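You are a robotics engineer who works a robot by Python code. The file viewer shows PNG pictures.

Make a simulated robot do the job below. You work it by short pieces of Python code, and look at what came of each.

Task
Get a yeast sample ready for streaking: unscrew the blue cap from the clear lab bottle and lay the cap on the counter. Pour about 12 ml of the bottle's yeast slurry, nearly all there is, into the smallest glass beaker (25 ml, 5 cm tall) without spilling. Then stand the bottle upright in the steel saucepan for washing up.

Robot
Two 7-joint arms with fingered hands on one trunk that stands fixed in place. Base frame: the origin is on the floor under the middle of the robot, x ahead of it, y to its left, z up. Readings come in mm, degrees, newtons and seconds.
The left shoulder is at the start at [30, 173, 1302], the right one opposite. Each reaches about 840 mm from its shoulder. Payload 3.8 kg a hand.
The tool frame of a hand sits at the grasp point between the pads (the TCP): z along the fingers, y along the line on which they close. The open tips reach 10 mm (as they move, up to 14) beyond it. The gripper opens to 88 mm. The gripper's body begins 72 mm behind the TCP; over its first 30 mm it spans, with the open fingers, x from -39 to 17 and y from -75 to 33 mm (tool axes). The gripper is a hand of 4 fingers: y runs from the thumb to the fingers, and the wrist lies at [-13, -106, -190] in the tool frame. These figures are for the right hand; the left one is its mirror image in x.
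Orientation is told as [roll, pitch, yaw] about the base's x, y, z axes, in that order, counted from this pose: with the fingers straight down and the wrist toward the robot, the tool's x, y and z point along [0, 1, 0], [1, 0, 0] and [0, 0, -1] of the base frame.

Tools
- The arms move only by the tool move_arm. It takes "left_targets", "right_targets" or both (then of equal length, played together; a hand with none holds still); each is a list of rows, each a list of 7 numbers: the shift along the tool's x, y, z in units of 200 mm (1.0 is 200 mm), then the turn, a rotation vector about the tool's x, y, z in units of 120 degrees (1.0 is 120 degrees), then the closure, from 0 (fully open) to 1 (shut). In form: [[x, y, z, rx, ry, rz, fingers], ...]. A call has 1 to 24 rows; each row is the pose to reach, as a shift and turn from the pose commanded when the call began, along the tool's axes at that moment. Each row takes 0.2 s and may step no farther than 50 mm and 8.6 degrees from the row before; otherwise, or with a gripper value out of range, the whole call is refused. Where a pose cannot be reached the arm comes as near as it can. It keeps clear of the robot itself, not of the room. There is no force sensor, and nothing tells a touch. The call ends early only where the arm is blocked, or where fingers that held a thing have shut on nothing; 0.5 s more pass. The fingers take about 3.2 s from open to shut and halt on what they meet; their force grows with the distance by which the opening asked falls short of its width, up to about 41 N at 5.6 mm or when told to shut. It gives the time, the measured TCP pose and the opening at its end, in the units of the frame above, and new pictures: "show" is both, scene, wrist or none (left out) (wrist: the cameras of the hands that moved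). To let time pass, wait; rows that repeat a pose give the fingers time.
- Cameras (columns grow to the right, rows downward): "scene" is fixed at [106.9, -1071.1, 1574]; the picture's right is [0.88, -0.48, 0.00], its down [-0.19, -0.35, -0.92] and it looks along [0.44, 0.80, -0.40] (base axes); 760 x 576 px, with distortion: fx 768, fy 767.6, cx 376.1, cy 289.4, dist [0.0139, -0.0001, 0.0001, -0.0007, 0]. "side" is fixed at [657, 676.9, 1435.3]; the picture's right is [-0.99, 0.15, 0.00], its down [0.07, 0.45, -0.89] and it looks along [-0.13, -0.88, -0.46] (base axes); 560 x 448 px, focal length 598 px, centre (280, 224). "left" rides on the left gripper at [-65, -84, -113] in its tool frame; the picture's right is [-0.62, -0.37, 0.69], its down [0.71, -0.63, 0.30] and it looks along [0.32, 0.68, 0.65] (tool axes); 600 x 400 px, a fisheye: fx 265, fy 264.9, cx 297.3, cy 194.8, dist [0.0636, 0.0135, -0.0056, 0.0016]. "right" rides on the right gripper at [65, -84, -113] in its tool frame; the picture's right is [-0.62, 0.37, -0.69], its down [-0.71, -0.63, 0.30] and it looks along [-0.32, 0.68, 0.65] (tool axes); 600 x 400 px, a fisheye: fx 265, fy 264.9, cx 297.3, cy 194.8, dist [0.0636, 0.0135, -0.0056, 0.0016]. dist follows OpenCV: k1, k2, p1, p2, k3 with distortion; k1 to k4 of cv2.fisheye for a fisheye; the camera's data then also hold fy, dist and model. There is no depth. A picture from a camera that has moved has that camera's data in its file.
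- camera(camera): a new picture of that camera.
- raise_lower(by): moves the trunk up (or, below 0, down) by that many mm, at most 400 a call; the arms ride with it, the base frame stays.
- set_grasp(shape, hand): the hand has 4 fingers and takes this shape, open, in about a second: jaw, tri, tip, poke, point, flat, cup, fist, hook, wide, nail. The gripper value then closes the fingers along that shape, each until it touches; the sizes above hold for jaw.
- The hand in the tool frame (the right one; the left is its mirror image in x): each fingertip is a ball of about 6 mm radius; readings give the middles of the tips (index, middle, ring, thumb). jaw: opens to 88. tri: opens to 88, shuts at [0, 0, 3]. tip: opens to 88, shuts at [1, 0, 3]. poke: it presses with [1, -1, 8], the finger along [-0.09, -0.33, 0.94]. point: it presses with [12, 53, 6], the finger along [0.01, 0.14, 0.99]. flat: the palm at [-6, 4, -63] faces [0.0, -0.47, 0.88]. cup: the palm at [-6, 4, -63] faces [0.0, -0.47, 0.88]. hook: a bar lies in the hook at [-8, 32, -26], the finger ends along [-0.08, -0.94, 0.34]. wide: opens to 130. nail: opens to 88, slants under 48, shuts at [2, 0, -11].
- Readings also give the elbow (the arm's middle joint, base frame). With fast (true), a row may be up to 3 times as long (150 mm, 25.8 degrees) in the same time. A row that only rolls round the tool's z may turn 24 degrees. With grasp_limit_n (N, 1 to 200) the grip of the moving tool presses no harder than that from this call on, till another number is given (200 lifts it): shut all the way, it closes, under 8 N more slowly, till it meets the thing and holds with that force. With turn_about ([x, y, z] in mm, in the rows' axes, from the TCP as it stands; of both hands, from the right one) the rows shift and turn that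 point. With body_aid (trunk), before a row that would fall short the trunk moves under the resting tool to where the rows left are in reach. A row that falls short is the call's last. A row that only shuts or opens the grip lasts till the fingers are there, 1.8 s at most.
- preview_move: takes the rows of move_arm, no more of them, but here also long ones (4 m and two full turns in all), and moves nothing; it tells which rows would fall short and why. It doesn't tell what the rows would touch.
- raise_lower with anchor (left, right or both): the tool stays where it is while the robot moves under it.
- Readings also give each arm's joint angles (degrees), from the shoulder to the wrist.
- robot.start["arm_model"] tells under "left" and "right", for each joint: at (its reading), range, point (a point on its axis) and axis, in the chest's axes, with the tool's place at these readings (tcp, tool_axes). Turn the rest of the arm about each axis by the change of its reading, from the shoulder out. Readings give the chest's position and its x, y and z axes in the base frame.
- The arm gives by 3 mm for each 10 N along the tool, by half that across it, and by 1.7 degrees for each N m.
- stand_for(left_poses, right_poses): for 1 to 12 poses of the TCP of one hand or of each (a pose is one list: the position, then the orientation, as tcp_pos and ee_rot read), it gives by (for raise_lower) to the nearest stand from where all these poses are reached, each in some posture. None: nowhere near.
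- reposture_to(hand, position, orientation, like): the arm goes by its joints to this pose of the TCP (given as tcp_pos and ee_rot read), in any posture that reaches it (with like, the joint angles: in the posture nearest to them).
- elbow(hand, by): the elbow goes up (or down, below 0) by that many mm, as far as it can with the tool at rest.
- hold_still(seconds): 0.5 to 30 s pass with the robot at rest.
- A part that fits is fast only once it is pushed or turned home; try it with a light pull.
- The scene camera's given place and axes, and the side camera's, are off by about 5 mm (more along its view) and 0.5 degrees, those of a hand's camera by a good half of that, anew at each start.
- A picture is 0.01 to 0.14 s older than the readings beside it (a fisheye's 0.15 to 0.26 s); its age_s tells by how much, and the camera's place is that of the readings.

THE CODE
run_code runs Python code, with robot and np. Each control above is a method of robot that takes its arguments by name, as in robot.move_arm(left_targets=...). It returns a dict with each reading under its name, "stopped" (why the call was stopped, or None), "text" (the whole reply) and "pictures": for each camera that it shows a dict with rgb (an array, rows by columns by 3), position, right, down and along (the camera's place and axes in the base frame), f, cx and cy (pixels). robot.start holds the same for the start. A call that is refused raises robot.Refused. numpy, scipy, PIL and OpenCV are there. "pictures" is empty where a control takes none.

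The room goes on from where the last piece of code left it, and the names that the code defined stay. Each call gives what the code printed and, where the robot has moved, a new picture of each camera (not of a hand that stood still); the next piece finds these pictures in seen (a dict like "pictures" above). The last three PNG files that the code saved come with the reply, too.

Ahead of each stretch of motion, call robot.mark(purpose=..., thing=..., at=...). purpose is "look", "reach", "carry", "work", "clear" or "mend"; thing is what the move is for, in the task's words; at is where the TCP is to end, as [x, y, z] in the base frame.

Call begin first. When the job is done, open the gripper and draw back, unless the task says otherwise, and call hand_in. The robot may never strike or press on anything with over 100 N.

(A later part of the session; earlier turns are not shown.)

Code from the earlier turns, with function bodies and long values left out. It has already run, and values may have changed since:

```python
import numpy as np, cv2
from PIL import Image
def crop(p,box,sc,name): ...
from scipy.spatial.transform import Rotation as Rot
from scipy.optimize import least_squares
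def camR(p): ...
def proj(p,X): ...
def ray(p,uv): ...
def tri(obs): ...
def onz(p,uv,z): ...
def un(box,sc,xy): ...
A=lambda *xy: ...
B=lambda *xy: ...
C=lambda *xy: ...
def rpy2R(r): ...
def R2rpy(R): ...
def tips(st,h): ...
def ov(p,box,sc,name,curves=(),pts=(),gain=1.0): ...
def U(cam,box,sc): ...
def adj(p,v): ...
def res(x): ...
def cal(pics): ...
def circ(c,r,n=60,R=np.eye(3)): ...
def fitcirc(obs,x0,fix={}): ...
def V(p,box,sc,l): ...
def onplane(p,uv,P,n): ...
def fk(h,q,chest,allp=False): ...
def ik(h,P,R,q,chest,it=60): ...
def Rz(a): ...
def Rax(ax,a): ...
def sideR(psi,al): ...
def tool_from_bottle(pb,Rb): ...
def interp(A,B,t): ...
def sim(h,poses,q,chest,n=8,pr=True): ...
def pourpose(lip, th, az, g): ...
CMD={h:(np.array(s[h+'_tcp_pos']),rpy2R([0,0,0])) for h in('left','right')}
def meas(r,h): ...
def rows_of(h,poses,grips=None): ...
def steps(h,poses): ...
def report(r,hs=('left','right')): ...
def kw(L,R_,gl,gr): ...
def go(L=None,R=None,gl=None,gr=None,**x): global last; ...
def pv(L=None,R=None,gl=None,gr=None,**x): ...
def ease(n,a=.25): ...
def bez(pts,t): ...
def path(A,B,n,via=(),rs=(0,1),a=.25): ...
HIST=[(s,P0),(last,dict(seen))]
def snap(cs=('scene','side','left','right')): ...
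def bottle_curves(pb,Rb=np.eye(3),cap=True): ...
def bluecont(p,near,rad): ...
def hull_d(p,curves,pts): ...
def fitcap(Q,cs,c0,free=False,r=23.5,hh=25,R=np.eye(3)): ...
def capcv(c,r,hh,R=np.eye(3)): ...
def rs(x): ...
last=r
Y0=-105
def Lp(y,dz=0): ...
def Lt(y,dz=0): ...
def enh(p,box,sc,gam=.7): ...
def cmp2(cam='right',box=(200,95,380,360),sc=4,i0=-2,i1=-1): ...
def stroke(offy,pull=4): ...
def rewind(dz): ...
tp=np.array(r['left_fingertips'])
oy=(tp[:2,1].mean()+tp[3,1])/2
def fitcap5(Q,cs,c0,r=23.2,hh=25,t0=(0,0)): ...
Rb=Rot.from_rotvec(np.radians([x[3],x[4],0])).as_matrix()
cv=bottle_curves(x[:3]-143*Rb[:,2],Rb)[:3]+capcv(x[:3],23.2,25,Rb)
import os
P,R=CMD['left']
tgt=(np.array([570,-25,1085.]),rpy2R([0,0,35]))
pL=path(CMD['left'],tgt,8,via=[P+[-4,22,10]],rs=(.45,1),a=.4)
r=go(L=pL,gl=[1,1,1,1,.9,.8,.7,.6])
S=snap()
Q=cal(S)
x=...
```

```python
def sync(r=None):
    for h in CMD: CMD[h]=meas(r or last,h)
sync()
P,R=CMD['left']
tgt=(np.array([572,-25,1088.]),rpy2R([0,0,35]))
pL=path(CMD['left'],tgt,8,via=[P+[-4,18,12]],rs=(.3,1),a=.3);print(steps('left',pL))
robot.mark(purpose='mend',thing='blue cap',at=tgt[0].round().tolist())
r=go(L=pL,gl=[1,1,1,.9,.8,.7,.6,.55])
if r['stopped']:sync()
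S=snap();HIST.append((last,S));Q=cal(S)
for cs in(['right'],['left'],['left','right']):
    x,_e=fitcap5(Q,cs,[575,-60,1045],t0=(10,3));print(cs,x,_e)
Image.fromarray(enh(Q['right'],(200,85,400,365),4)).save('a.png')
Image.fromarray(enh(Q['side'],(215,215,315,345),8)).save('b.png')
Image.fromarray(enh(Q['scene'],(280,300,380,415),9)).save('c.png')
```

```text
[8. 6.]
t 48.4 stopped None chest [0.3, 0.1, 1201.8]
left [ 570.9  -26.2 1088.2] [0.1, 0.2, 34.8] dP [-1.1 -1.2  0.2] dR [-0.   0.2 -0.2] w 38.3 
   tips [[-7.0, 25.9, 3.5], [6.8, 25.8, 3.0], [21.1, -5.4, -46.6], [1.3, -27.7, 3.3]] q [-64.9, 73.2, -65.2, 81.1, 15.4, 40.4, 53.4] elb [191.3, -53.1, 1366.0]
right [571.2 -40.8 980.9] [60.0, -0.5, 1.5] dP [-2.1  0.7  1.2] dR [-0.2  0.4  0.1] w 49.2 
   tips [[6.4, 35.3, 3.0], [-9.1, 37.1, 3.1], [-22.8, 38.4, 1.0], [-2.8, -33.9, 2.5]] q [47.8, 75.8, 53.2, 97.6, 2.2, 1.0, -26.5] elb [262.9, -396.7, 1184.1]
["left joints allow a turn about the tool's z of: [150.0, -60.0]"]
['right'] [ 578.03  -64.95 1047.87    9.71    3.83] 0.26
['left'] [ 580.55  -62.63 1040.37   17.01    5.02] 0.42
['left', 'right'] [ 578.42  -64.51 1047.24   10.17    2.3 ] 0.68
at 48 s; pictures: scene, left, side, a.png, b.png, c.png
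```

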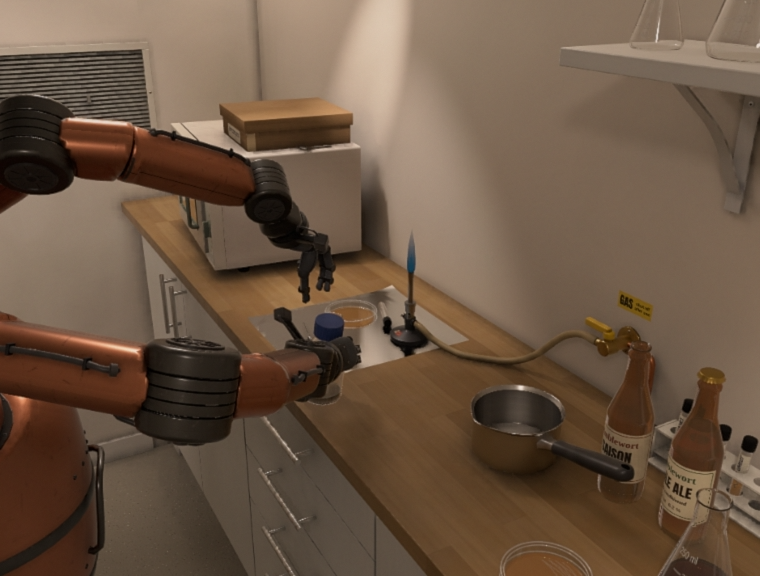

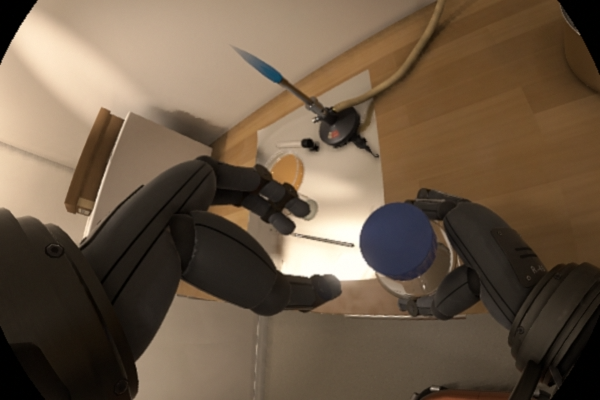

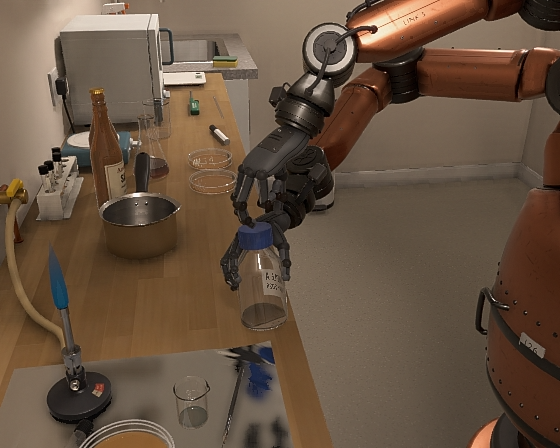

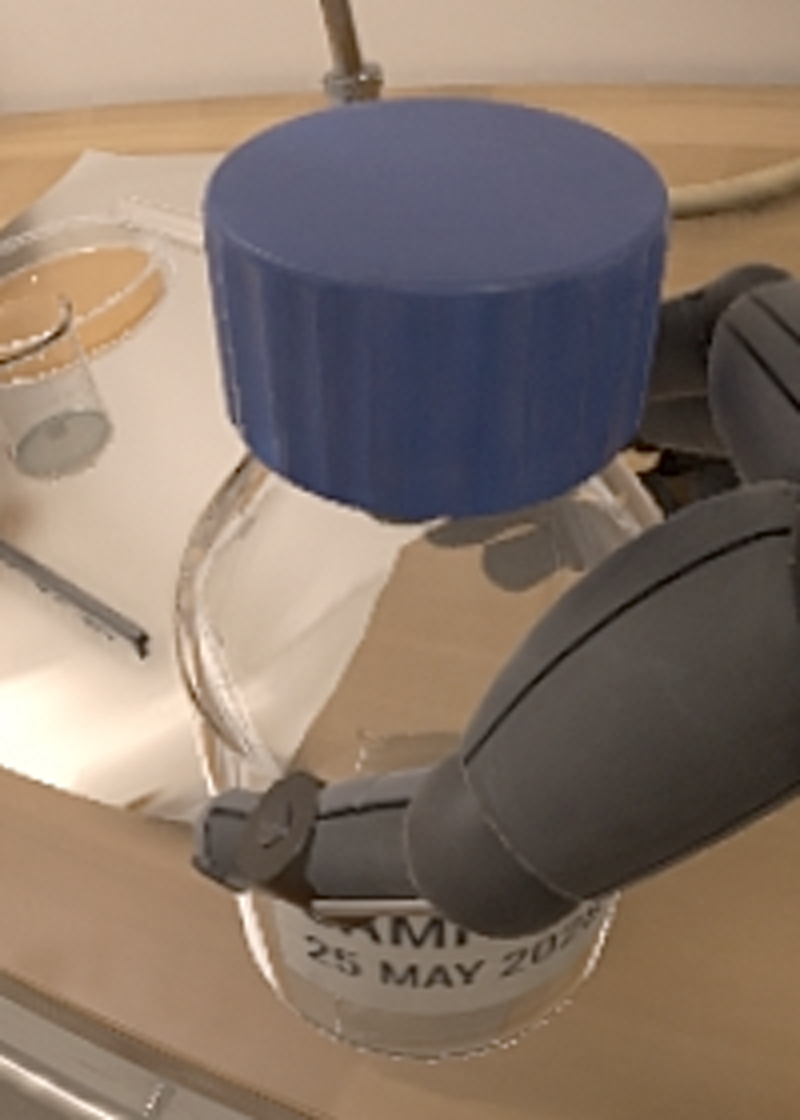

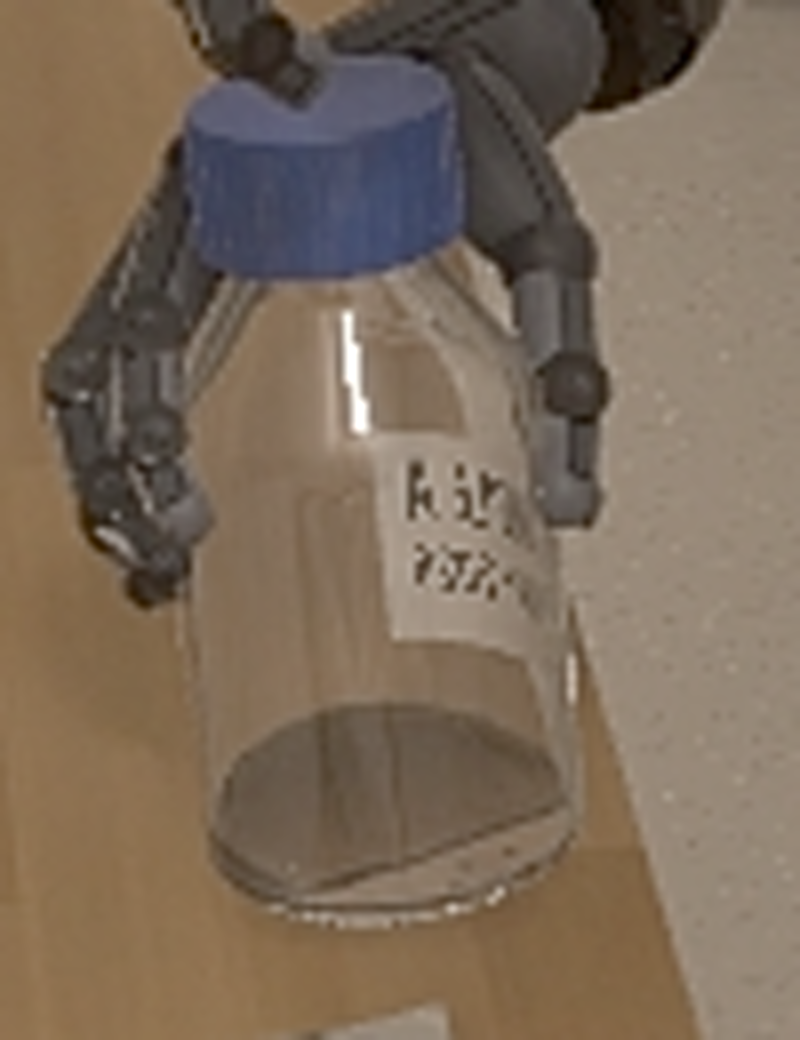

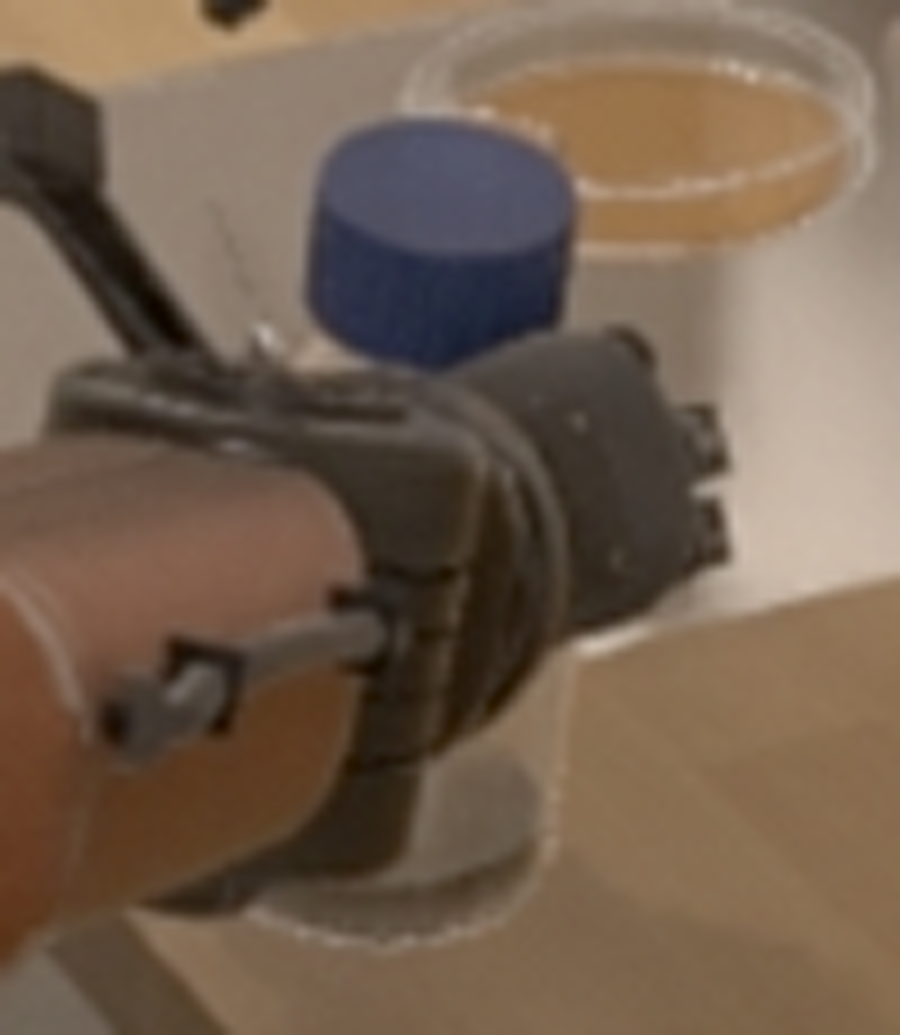

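```python
Rb=Rot.from_rotvec(np.radians([10,3.5,0])).as_matrix();pb=np.array([578.2,-64.7,1047.5])-143*Rb[:,2];print(pb)
Pm,Rm=meas(last,'right')
NEWB=np.array([568.5,-39.5,901.0])
CMD['right']=(Pm-[.8,0,1.0],Rm)
UP=(NEWB+Rb.T@(Pm-pb)-[.8,0,1.0],Rb.T@Rm)
n=9
pR=path(CMD['right'],UP,7,a=.4);pR+=[UP]*(n-7)
LA=(np.array([570,-36,1085.]),rpy2R([0,0,-28]))
pL=path(CMD['left'],LA,n,a=.15);print(steps('left',pL),steps('right',pR),UP[0])
robot.mark(purpose='mend',thing='clear lab bottle',at=UP[0].round().tolist())
r=go(L=pL,R=pR,gl=np.linspace(.5,.25,n))
if r['stopped']:sync()
S=snap();HIST.append((last,S));Q=cal(S)
for cs in(['right'],['left','right']):
    x,_e=fitcap5(Q,cs,[570,-40,1044]);print(cs,x,_e)
cv=bottle_curves(NEWB+[0,0,.5])[:3]+capcv(NEWB+[0,0,143],23.2,25)
ov(Q['right'],(180,85,400,365),3.5,'a.png',cv,gain=1.6)
ov(Q['side'],(215,215,315,345),7,'b.png',cv,gain=1.6)
```

```text
[569.51432393 -39.88378266 906.93786289]
[1.5 7.9] [3.3 2.2] [564.88528388 -27.55795394 972.96261777]
t 50.7 stopped None chest [0.2, 0.0, 1201.8]
left [ 569.3  -36.5 1085.1] [0.0, 0.1, -28.3] dP [-0.7 -0.5  0.1] dR [ 0.   0.1 -0.3] w 68.7 
   tips [[-6.6, 39.0, 3.5], [7.4, 37.7, 2.9], [21.1, -5.4, -46.6], [0.0, -39.8, 3.2]] q [-31.6, 45.1, -16.7, 92.2, -1.9, 14.3, -9.6] elb [252.0, 126.5, 1437.2]
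right [566.4 -27.4 975.3] [49.8, -4.1, 1.9] dP [1.5 0.2 2.3] dR [-0.1 -0.4  0. ] w 49.2 
   tips [[6.4, 34.8, 4.3], [-9.1, 37.1, 3.1], [-22.8, 38.4, 1.0], [-0.3, -33.0, 1.4]] q [41.9, 70.0, 47.6, 102.2, 2.0, -8.6, -27.3] elb [279.6, -380.6, 1218.2]
["left joints allow a turn about the tool's z of: [90.0, -120.0]", "right joints allow a turn about the tool's z of: [40.0, -110.0]"]
['right'] [ 5.66730e+02 -4.08100e+01  1.04564e+03 -6.00000e-01  3.40000e-01] 0.26
['left', 'right'] [ 569.82  -38.64 1042.28    2.75   -4.79] 0.62
at 51 s; pictures: scene, right, left, side, a.png, b.png
```

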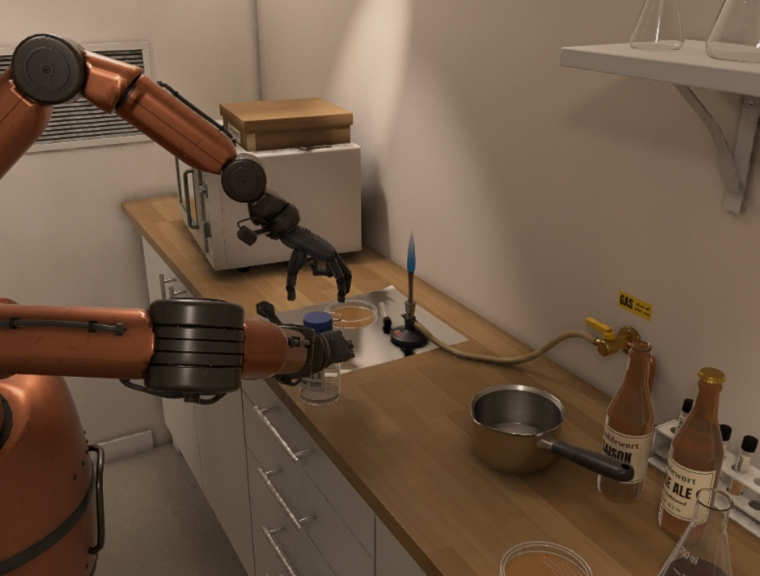

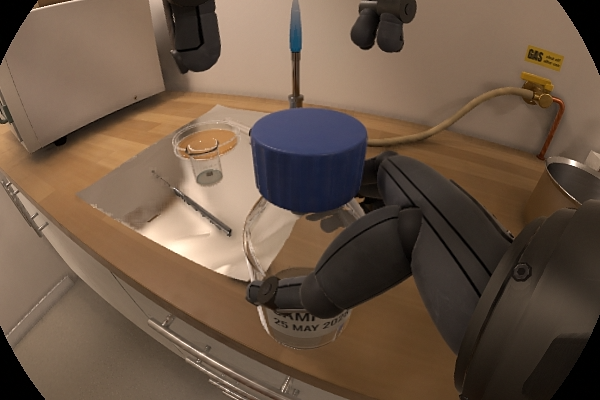

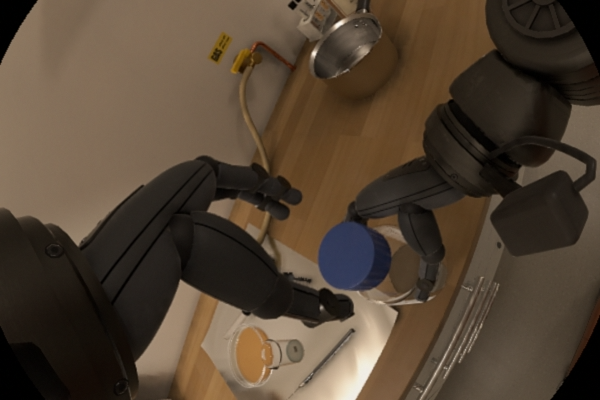

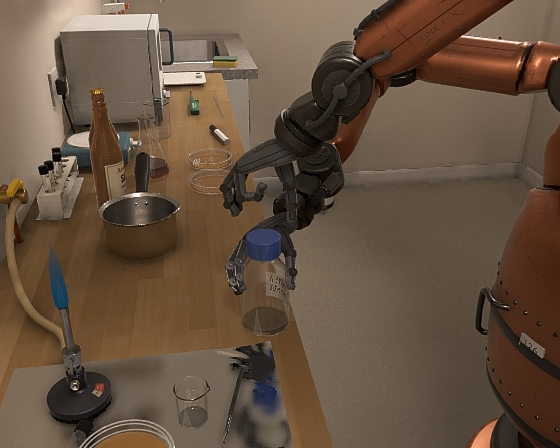

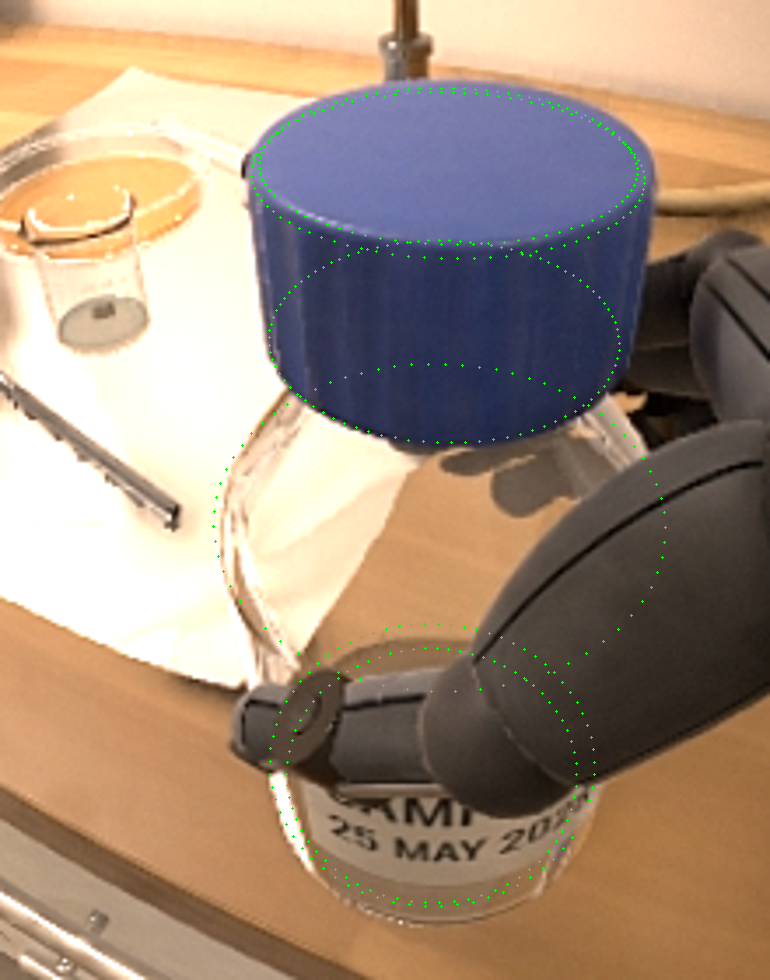

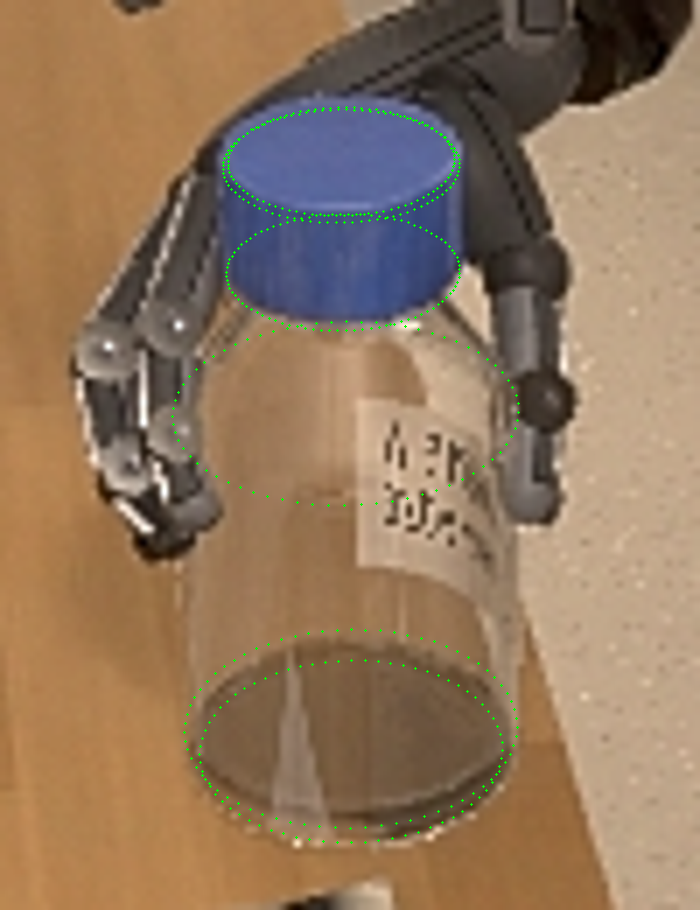

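```python
BP=np.array([567.8,-40.5,901.0])
HOLD=tool_from_bottle(BP+[-.8,1,0],Rz(92))
pR=[CMD['right']]+path(CMD['right'],HOLD,4,a=.4)
robot.mark(purpose='mend',thing='clear lab bottle',at=HOLD[0].round().tolist())
r=go(R=pR,gr=[.03]*5)
if r['stopped']:sync()
S=snap();HIST.append((last,S));Q=cal(S)
x,_e=fitcap5(Q,['right'],[568,-40,1045]);print(x,_e);print(fitcap(Q,['right'],[568,-40,1045],r=23.2),fitcap(Q,['left'],[568,-40,1045],r=23.2))
if r['stopped'] is None and np.linalg.norm(x[:2]-BP[:2])<2.5:
    r=go(R=[HOLD],gr=[1],grasp_limit_n=30)
    S=snap();HIST.append((last,S));Q=cal(S)
    x,_e=fitcap5(Q,['right'],[568,-40,1045]);print(x,_e)
cv=bottle_curves(BP)[:3]+capcv(BP+[0,0,144],23.2,25)
ov(Q['right'],(180,85,400,365),3.5,'a.png',cv,gain=1.6)
ov(Q['side'],(215,215,315,345),7,'b.png',cv,gain=1.6)
```

```text
t 53.4 stopped None chest [0.3, 0.3, 1201.8]
left [ 569.3  -36.2 1084.9] [-0.1, 0.3, -28.1] dP [-0.7 -0.2 -0.1] dR [ 0.1  0.3 -0.1] w 68.7 
   tips [[-6.6, 39.0, 3.5], [7.4, 37.7, 2.9], [21.1, -5.4, -46.6], [0.0, -39.8, 3.2]] q [-31.6, 45.2, -16.7, 92.2, -1.8, 14.3, -9.5] elb [252.0, 126.5, 1437.2]
right [567.4 -35.1 977. ] [60.1, 0.0, 2.0] dP [0.5 1.4 0. ] dR [0.1 0.  0. ] w 81.5 
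   tips [[4.9, 48.0, 2.5], [-8.6, 48.8, 3.5], [-23.4, 49.1, 1.8], [-0.8, -47.7, 2.0]] q [47.3, 75.8, 52.6, 97.8, 1.9, 0.9, -25.9] elb [267.1, -392.1, 1182.2]
["right joints allow a turn about the tool's z of: [140.0, -100.0]"]
[ 5.68170e+02 -4.02800e+01  1.04589e+03  6.30000e-01 -3.80000e-01] 0.26
(array([ 567.94,  -40.32, 1046.14]), np.float64(0.28)) (array([ 569.12,  -37.7 , 1043.94]), np.float64(0.21))
t 55.3 stopped None chest [0.1, 0.2, 1201.8]
left [ 569.1  -36.3 1085. ] [-0.1, 0.3, -28.1] dP [-0.9 -0.3  0. ] dR [ 0.1  0.3 -0.1] w 68.7 
   tips [[-6.6, 39.0, 3.5], [7.4, 37.7, 2.9], [21.1, -5.4, -46.6], [0.0, -39.8, 3.2]] q [-31.6, 45.2, -16.7, 92.2, -1.8, 14.3, -9.5] elb [254.2, 126.6, 1433.9]
right [567.8 -35.2 977.1] [59.9, -0.3, 2.0] dP [0.9 1.3 0.1] dR [-0.1 -0.3 -0. ] w 73.9 
   tips [[5.1, 38.8, 5.4], [-9.5, 37.8, 2.8], [-22.6, 37.6, -0.6], [1.1, -37.6, 3.9]] q [47.4, 76.0, 52.7, 97.7, 1.8, 0.8, -26.0] elb [264.2, -395.8, 1181.1]
["right joints allow a turn about the tool's z of: [140.0, -100.0]"]
[ 5.7106e+02 -4.0960e+01  1.0460e+03  1.4000e-01  1.4900e+00] 0.26
at 56 s; pictures: scene, right, side, a.png, b.png
```

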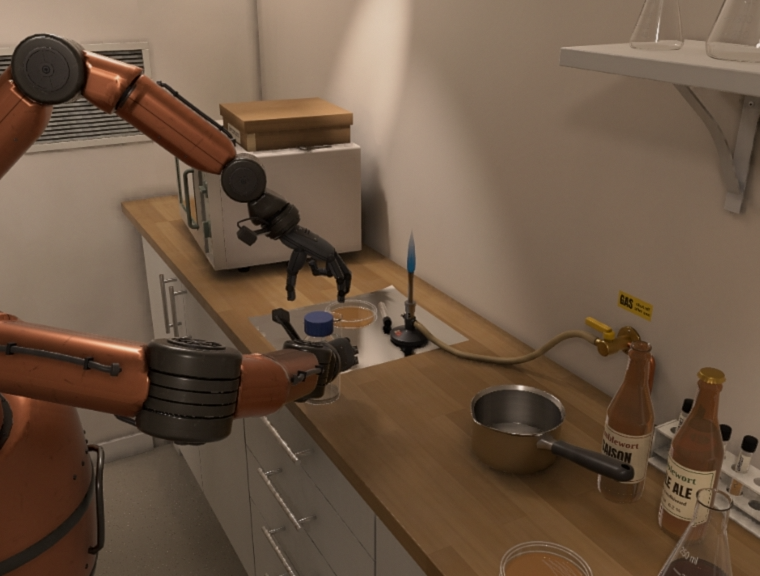

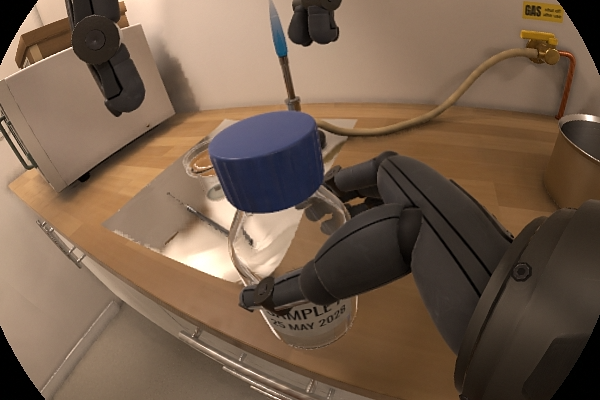

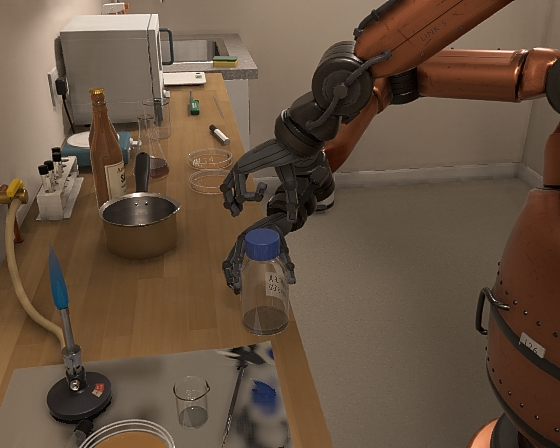

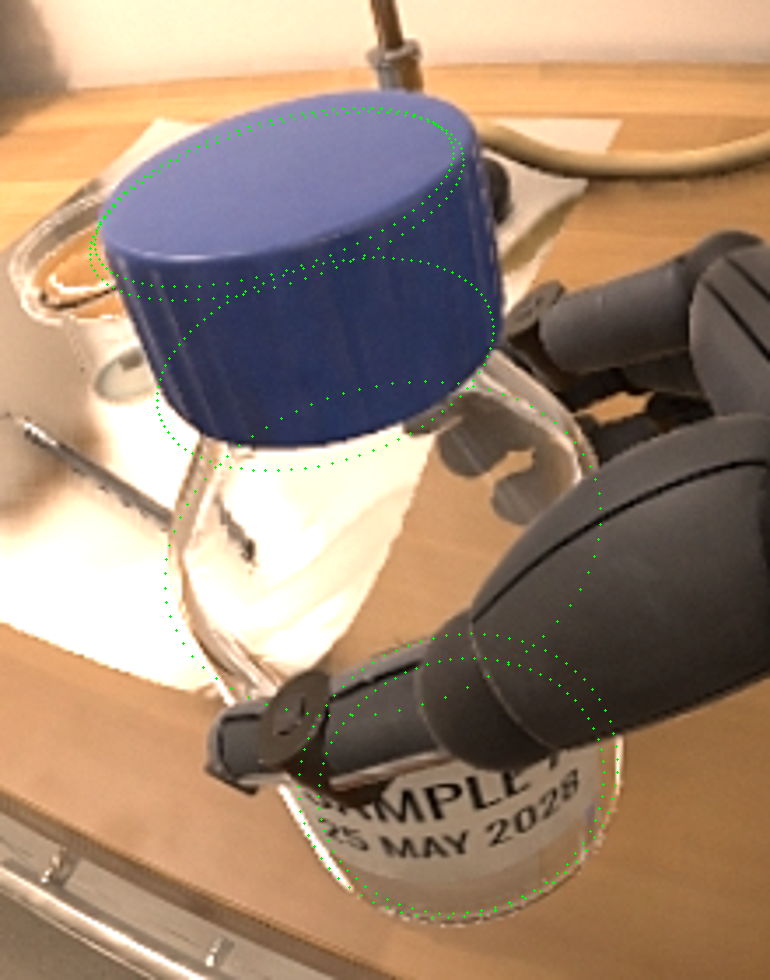

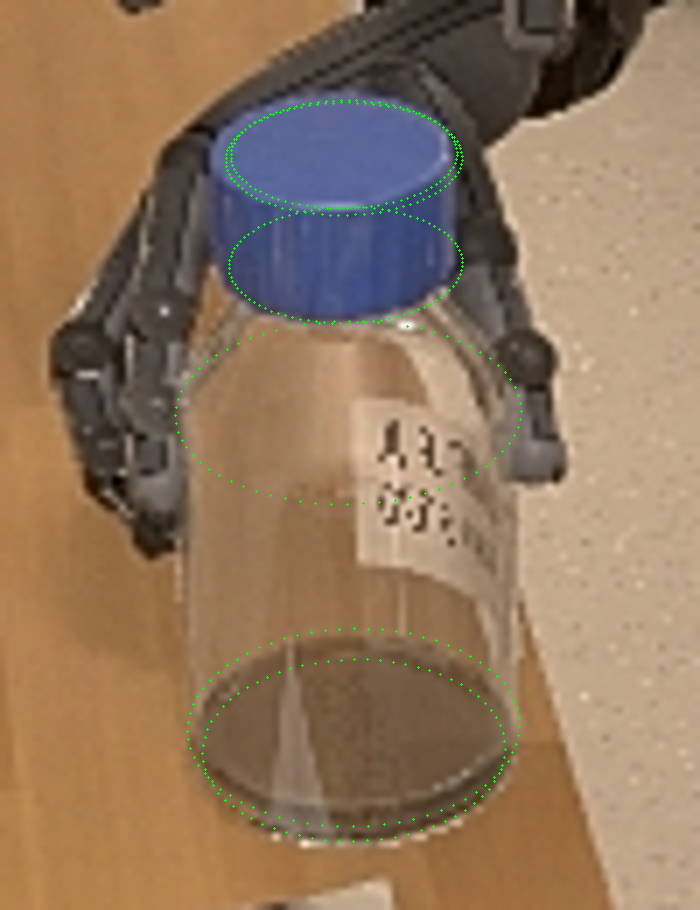

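```python
capC=np.array([571.6,-40.3,1046.]);ZG=1036.5
tgt=Lp(Y0)
pL=path(CMD['left'],tgt,12,via=[tgt[0]+[0,0,45]],a=.15);print(steps('left',pL))
rr=pv(L=pL,gl=.28);assert 'every row is in reach' in rr['text']
robot.mark(purpose='reach',thing='blue cap',at=tgt[0].round().tolist())
r=go(L=pL,gl=.25)
if r['stopped']:sync()
S=snap();HIST.append((last,S));Q=cal(S)
for cs in(['right'],['left'],['left','right']):print(cs,fitcap(Q,cs,capC,r=23.2))
ov(Q['right'],(160,60,440,360),3.4,'a.png',capcv(capC,23.4,25),tips(last,'left'),gain=2.0)
ov(Q['left'],(220,130,460,340),4,'b.png',capcv(capC,23.4,25),tips(last,'left'),gain=2.0)
ov(Q['side'],(215,200,315,345),7,'c.png',capcv(capC,23.4,25),tips(last,'left'),gain=1.6)
```

```text
[4.6 7.3]
['every row is in reach', 'left fingertips at the last pose, as now bent (base frame): [[554.0, -78.0, 1032.0], [568.0, -80.0, 1033.0], [593.0, -41.0, 1083.0], [581.0, -3.0, 1033.0]]']
t 59.2 stopped None chest [0.0, 0.2, 1201.8]
left [ 570.2  -43.  1035.6] [-0.1, -0.1, -105.1] dP [-1.4 -2.7 -0.9] dR [-0.1  0.1 -0.1] w 68.7 
   tips [[-6.6, 39.0, 3.5], [7.4, 37.7, 2.9], [21.1, -5.4, -46.6], [0.0, -39.8, 3.2]] q [0.3, 70.9, 30.2, 49.5, -11.6, 68.9, -86.7] elb [343.3, 184.9, 1277.4]
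right [567.4 -35.5 977.1] [59.9, -0.2, 1.8] dP [0.5 1.  0.1] dR [-0.1 -0.2 -0.2] w 73.8 
   tips [[6.2, 38.6, 5.3], [-8.2, 38.0, 3.6], [-22.6, 37.6, -0.6], [-0.2, -37.9, 4.2]] q [47.4, 75.9, 52.7, 97.8, 1.8, 0.9, -26.0] elb [264.2, -395.8, 1181.1]
["left joints allow a turn about the tool's z of: [10.0, -190.0]"]
['right'] (array([ 571.6 ,  -39.93, 1044.28]), np.float64(1.61))
['left'] (array([ 571.67,  -39.43, 1044.67]), np.float64(0.52))
['left', 'right'] (array([ 571.73,  -39.82, 1044.16]), np.float64(0.89))
at 59 s; pictures: scene, left, side, a.png, b.png, c.png
```

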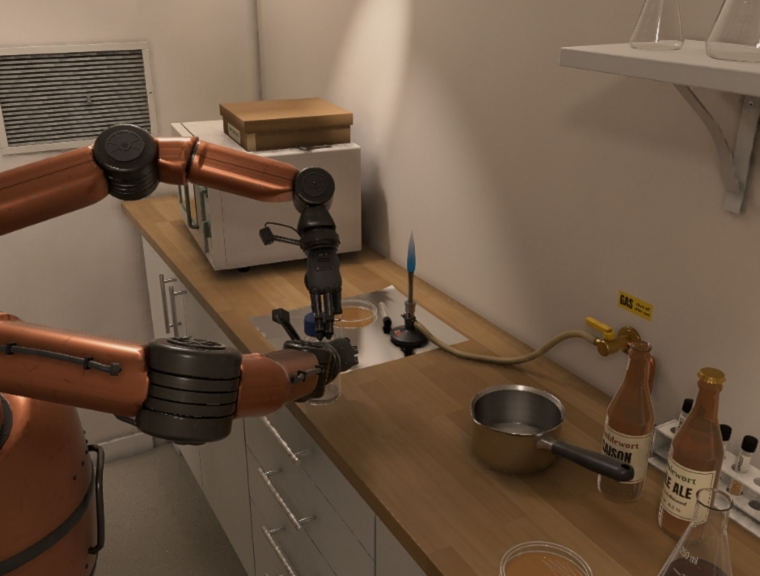

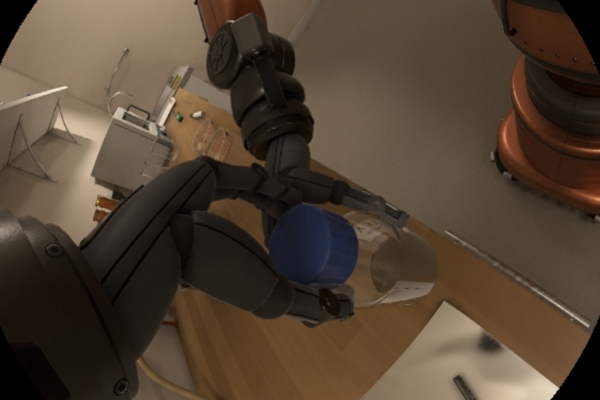

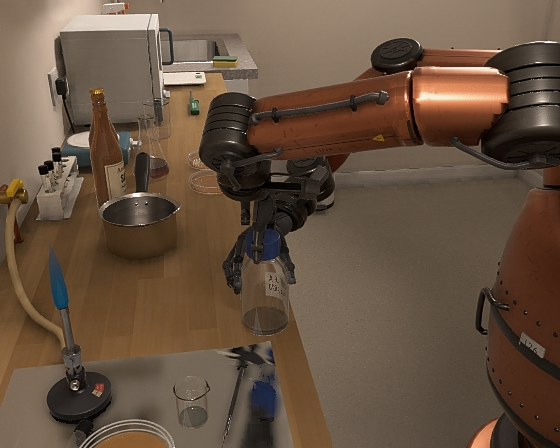

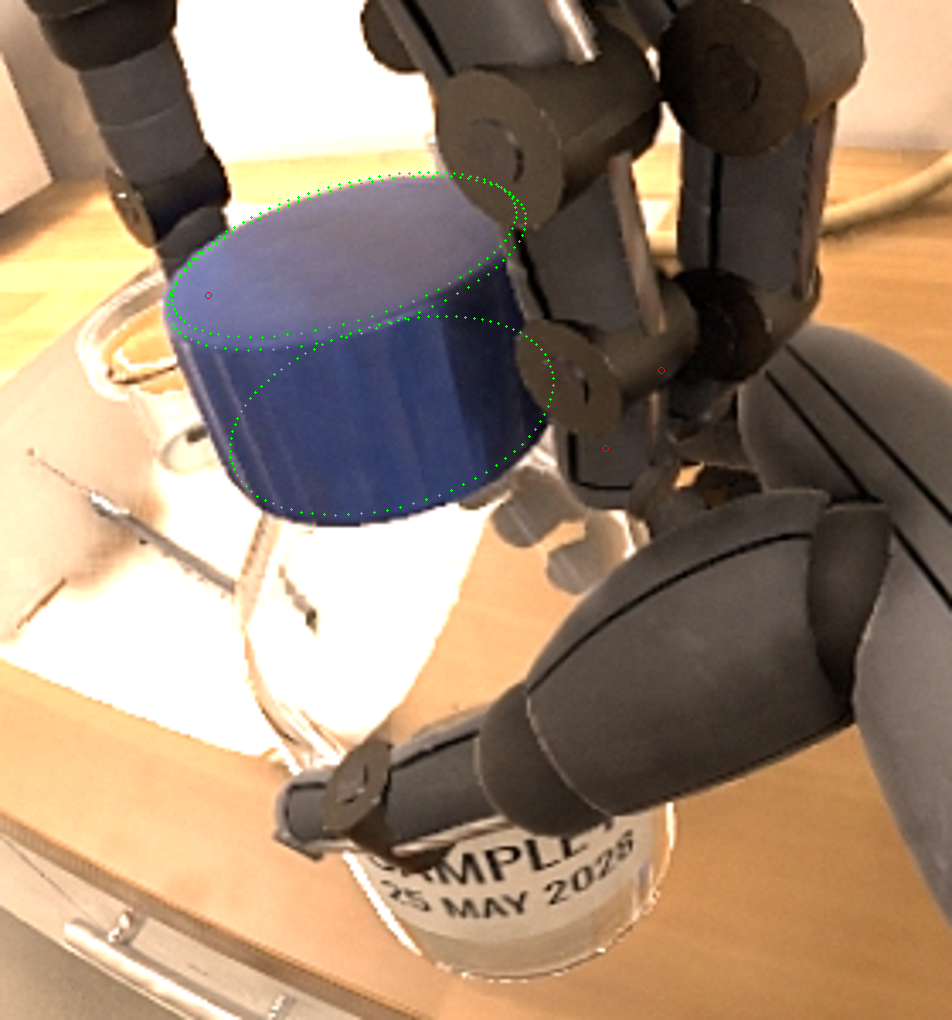

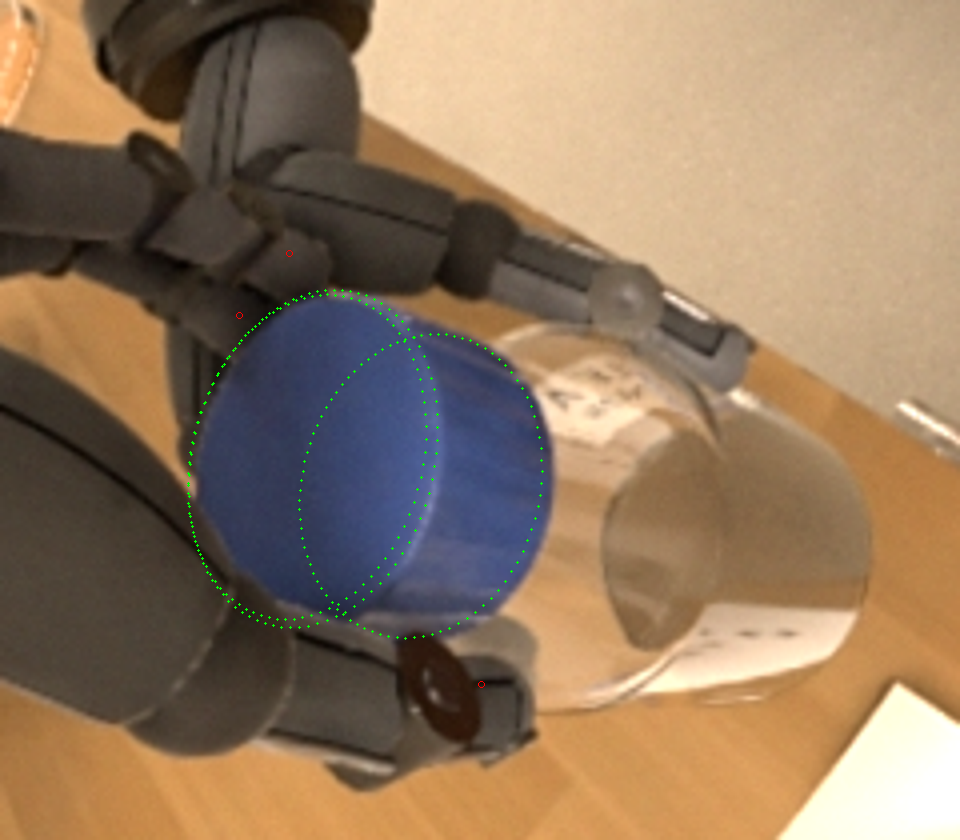

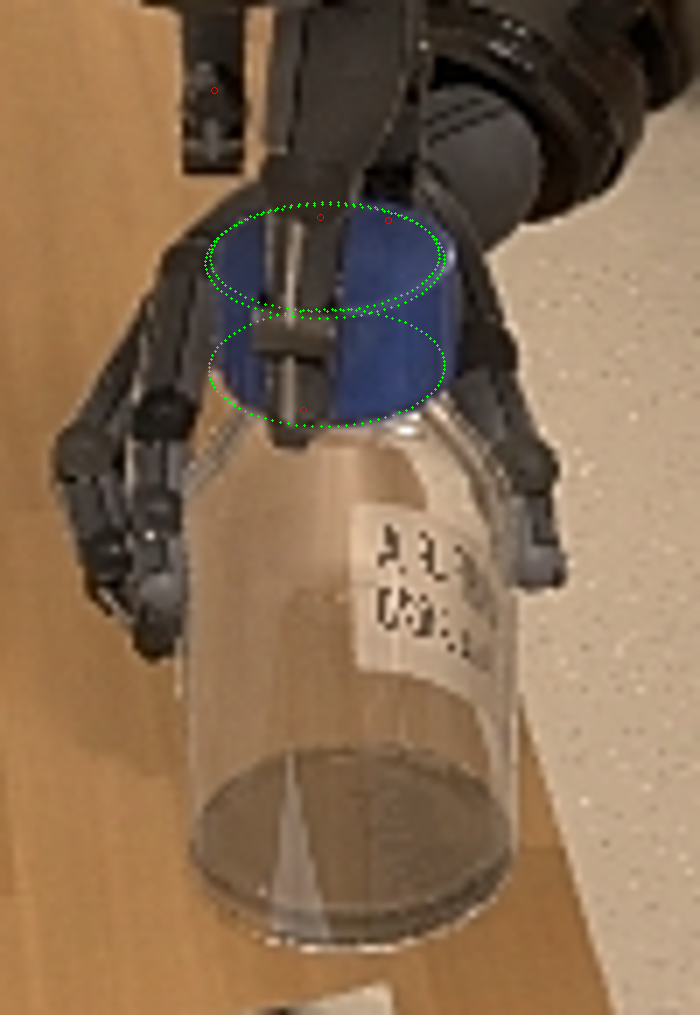

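```python
P,R=CMD['left'];P=P+[.5,2.8,0]
robot.mark(purpose='reach',thing='blue cap',at=P.round().tolist())
r=go(L=[(P,R),(P,R)],gl=[.3,1],grasp_limit_n=14)
assert not r['stopped']
S=snap();HIST.append((last,S))
robot.mark(purpose='work',thing='blue cap',at=(P+[0,0,4]).round().tolist())
r=go(L=[(P+[0,0,2],R),(P+[0,0,4],R)])
if r['stopped']:sync()
S=snap();HIST.append((last,S));Q=cal(S)
cmp2(box=(195,85,375,360))
```

```text
t 61.7 stopped None chest [0.2, 0.2, 1201.8]
left [ 571.   -38.7 1034.6] [-0.1, -0.2, -105.1] dP [-1.1 -1.2 -1.9] dR [-0.2  0.1 -0.1] w 38.2 
   tips [[-7.9, 26.3, 3.7], [7.7, 26.0, 3.0], [20.8, -6.4, -50.6], [0.2, -25.8, 2.9]] q [0.7, 70.7, 30.2, 49.7, -11.6, 69.0, -86.9] elb [345.7, 185.8, 1279.3]
right [567.7 -35.2 977.1] [59.9, -0.4, 1.9] dP [0.8 1.3 0.1] dR [-0.1 -0.4 -0.1] w 73.1 
   tips [[6.2, 38.6, 5.3], [-8.2, 38.0, 3.6], [-22.7, 37.0, 1.3], [0.8, -37.1, 4.0]] q [47.5, 76.0, 52.8, 97.8, 1.7, 0.7, -26.1] elb [264.2, -395.8, 1181.1]
["left joints allow a turn about the tool's z of: [10.0, -190.0]"]
t 62.6 stopped None chest [0.0, 0.3, 1201.8]
left [ 572.   -38.1 1040.5] [0.0, -0.2, -105.1] dP [-0.1 -0.6  0. ] dR [-0.2  0.1 -0.1] w 37.5 
   tips [[-7.9, 26.3, 3.7], [6.7, 25.9, 2.9], [20.4, -5.0, -53.9], [0.2, -25.8, 2.9]] q [0.5, 70.4, 30.3, 49.5, -11.5, 69.5, -86.6] elb [346.2, 183.7, 1282.3]
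right [567.7 -35.6 977.1] [59.9, -0.3, 1.9] dP [0.8 0.9 0.1] dR [-0.1 -0.3 -0.1] w 72.6 
   tips [[5.4, 37.3, 5.2], [-8.2, 38.0, 3.6], [-23.3, 35.9, 0.8], [0.8, -38.1, 4.4]] q [47.5, 76.0, 52.8, 97.8, 1.7, 0.8, -26.1] elb [264.2, -395.8, 1181.1]
["left joints allow a turn about the tool's z of: [10.0, -190.0]"]
at 63 s; pictures: scene, left, side, a.png, b.png
```

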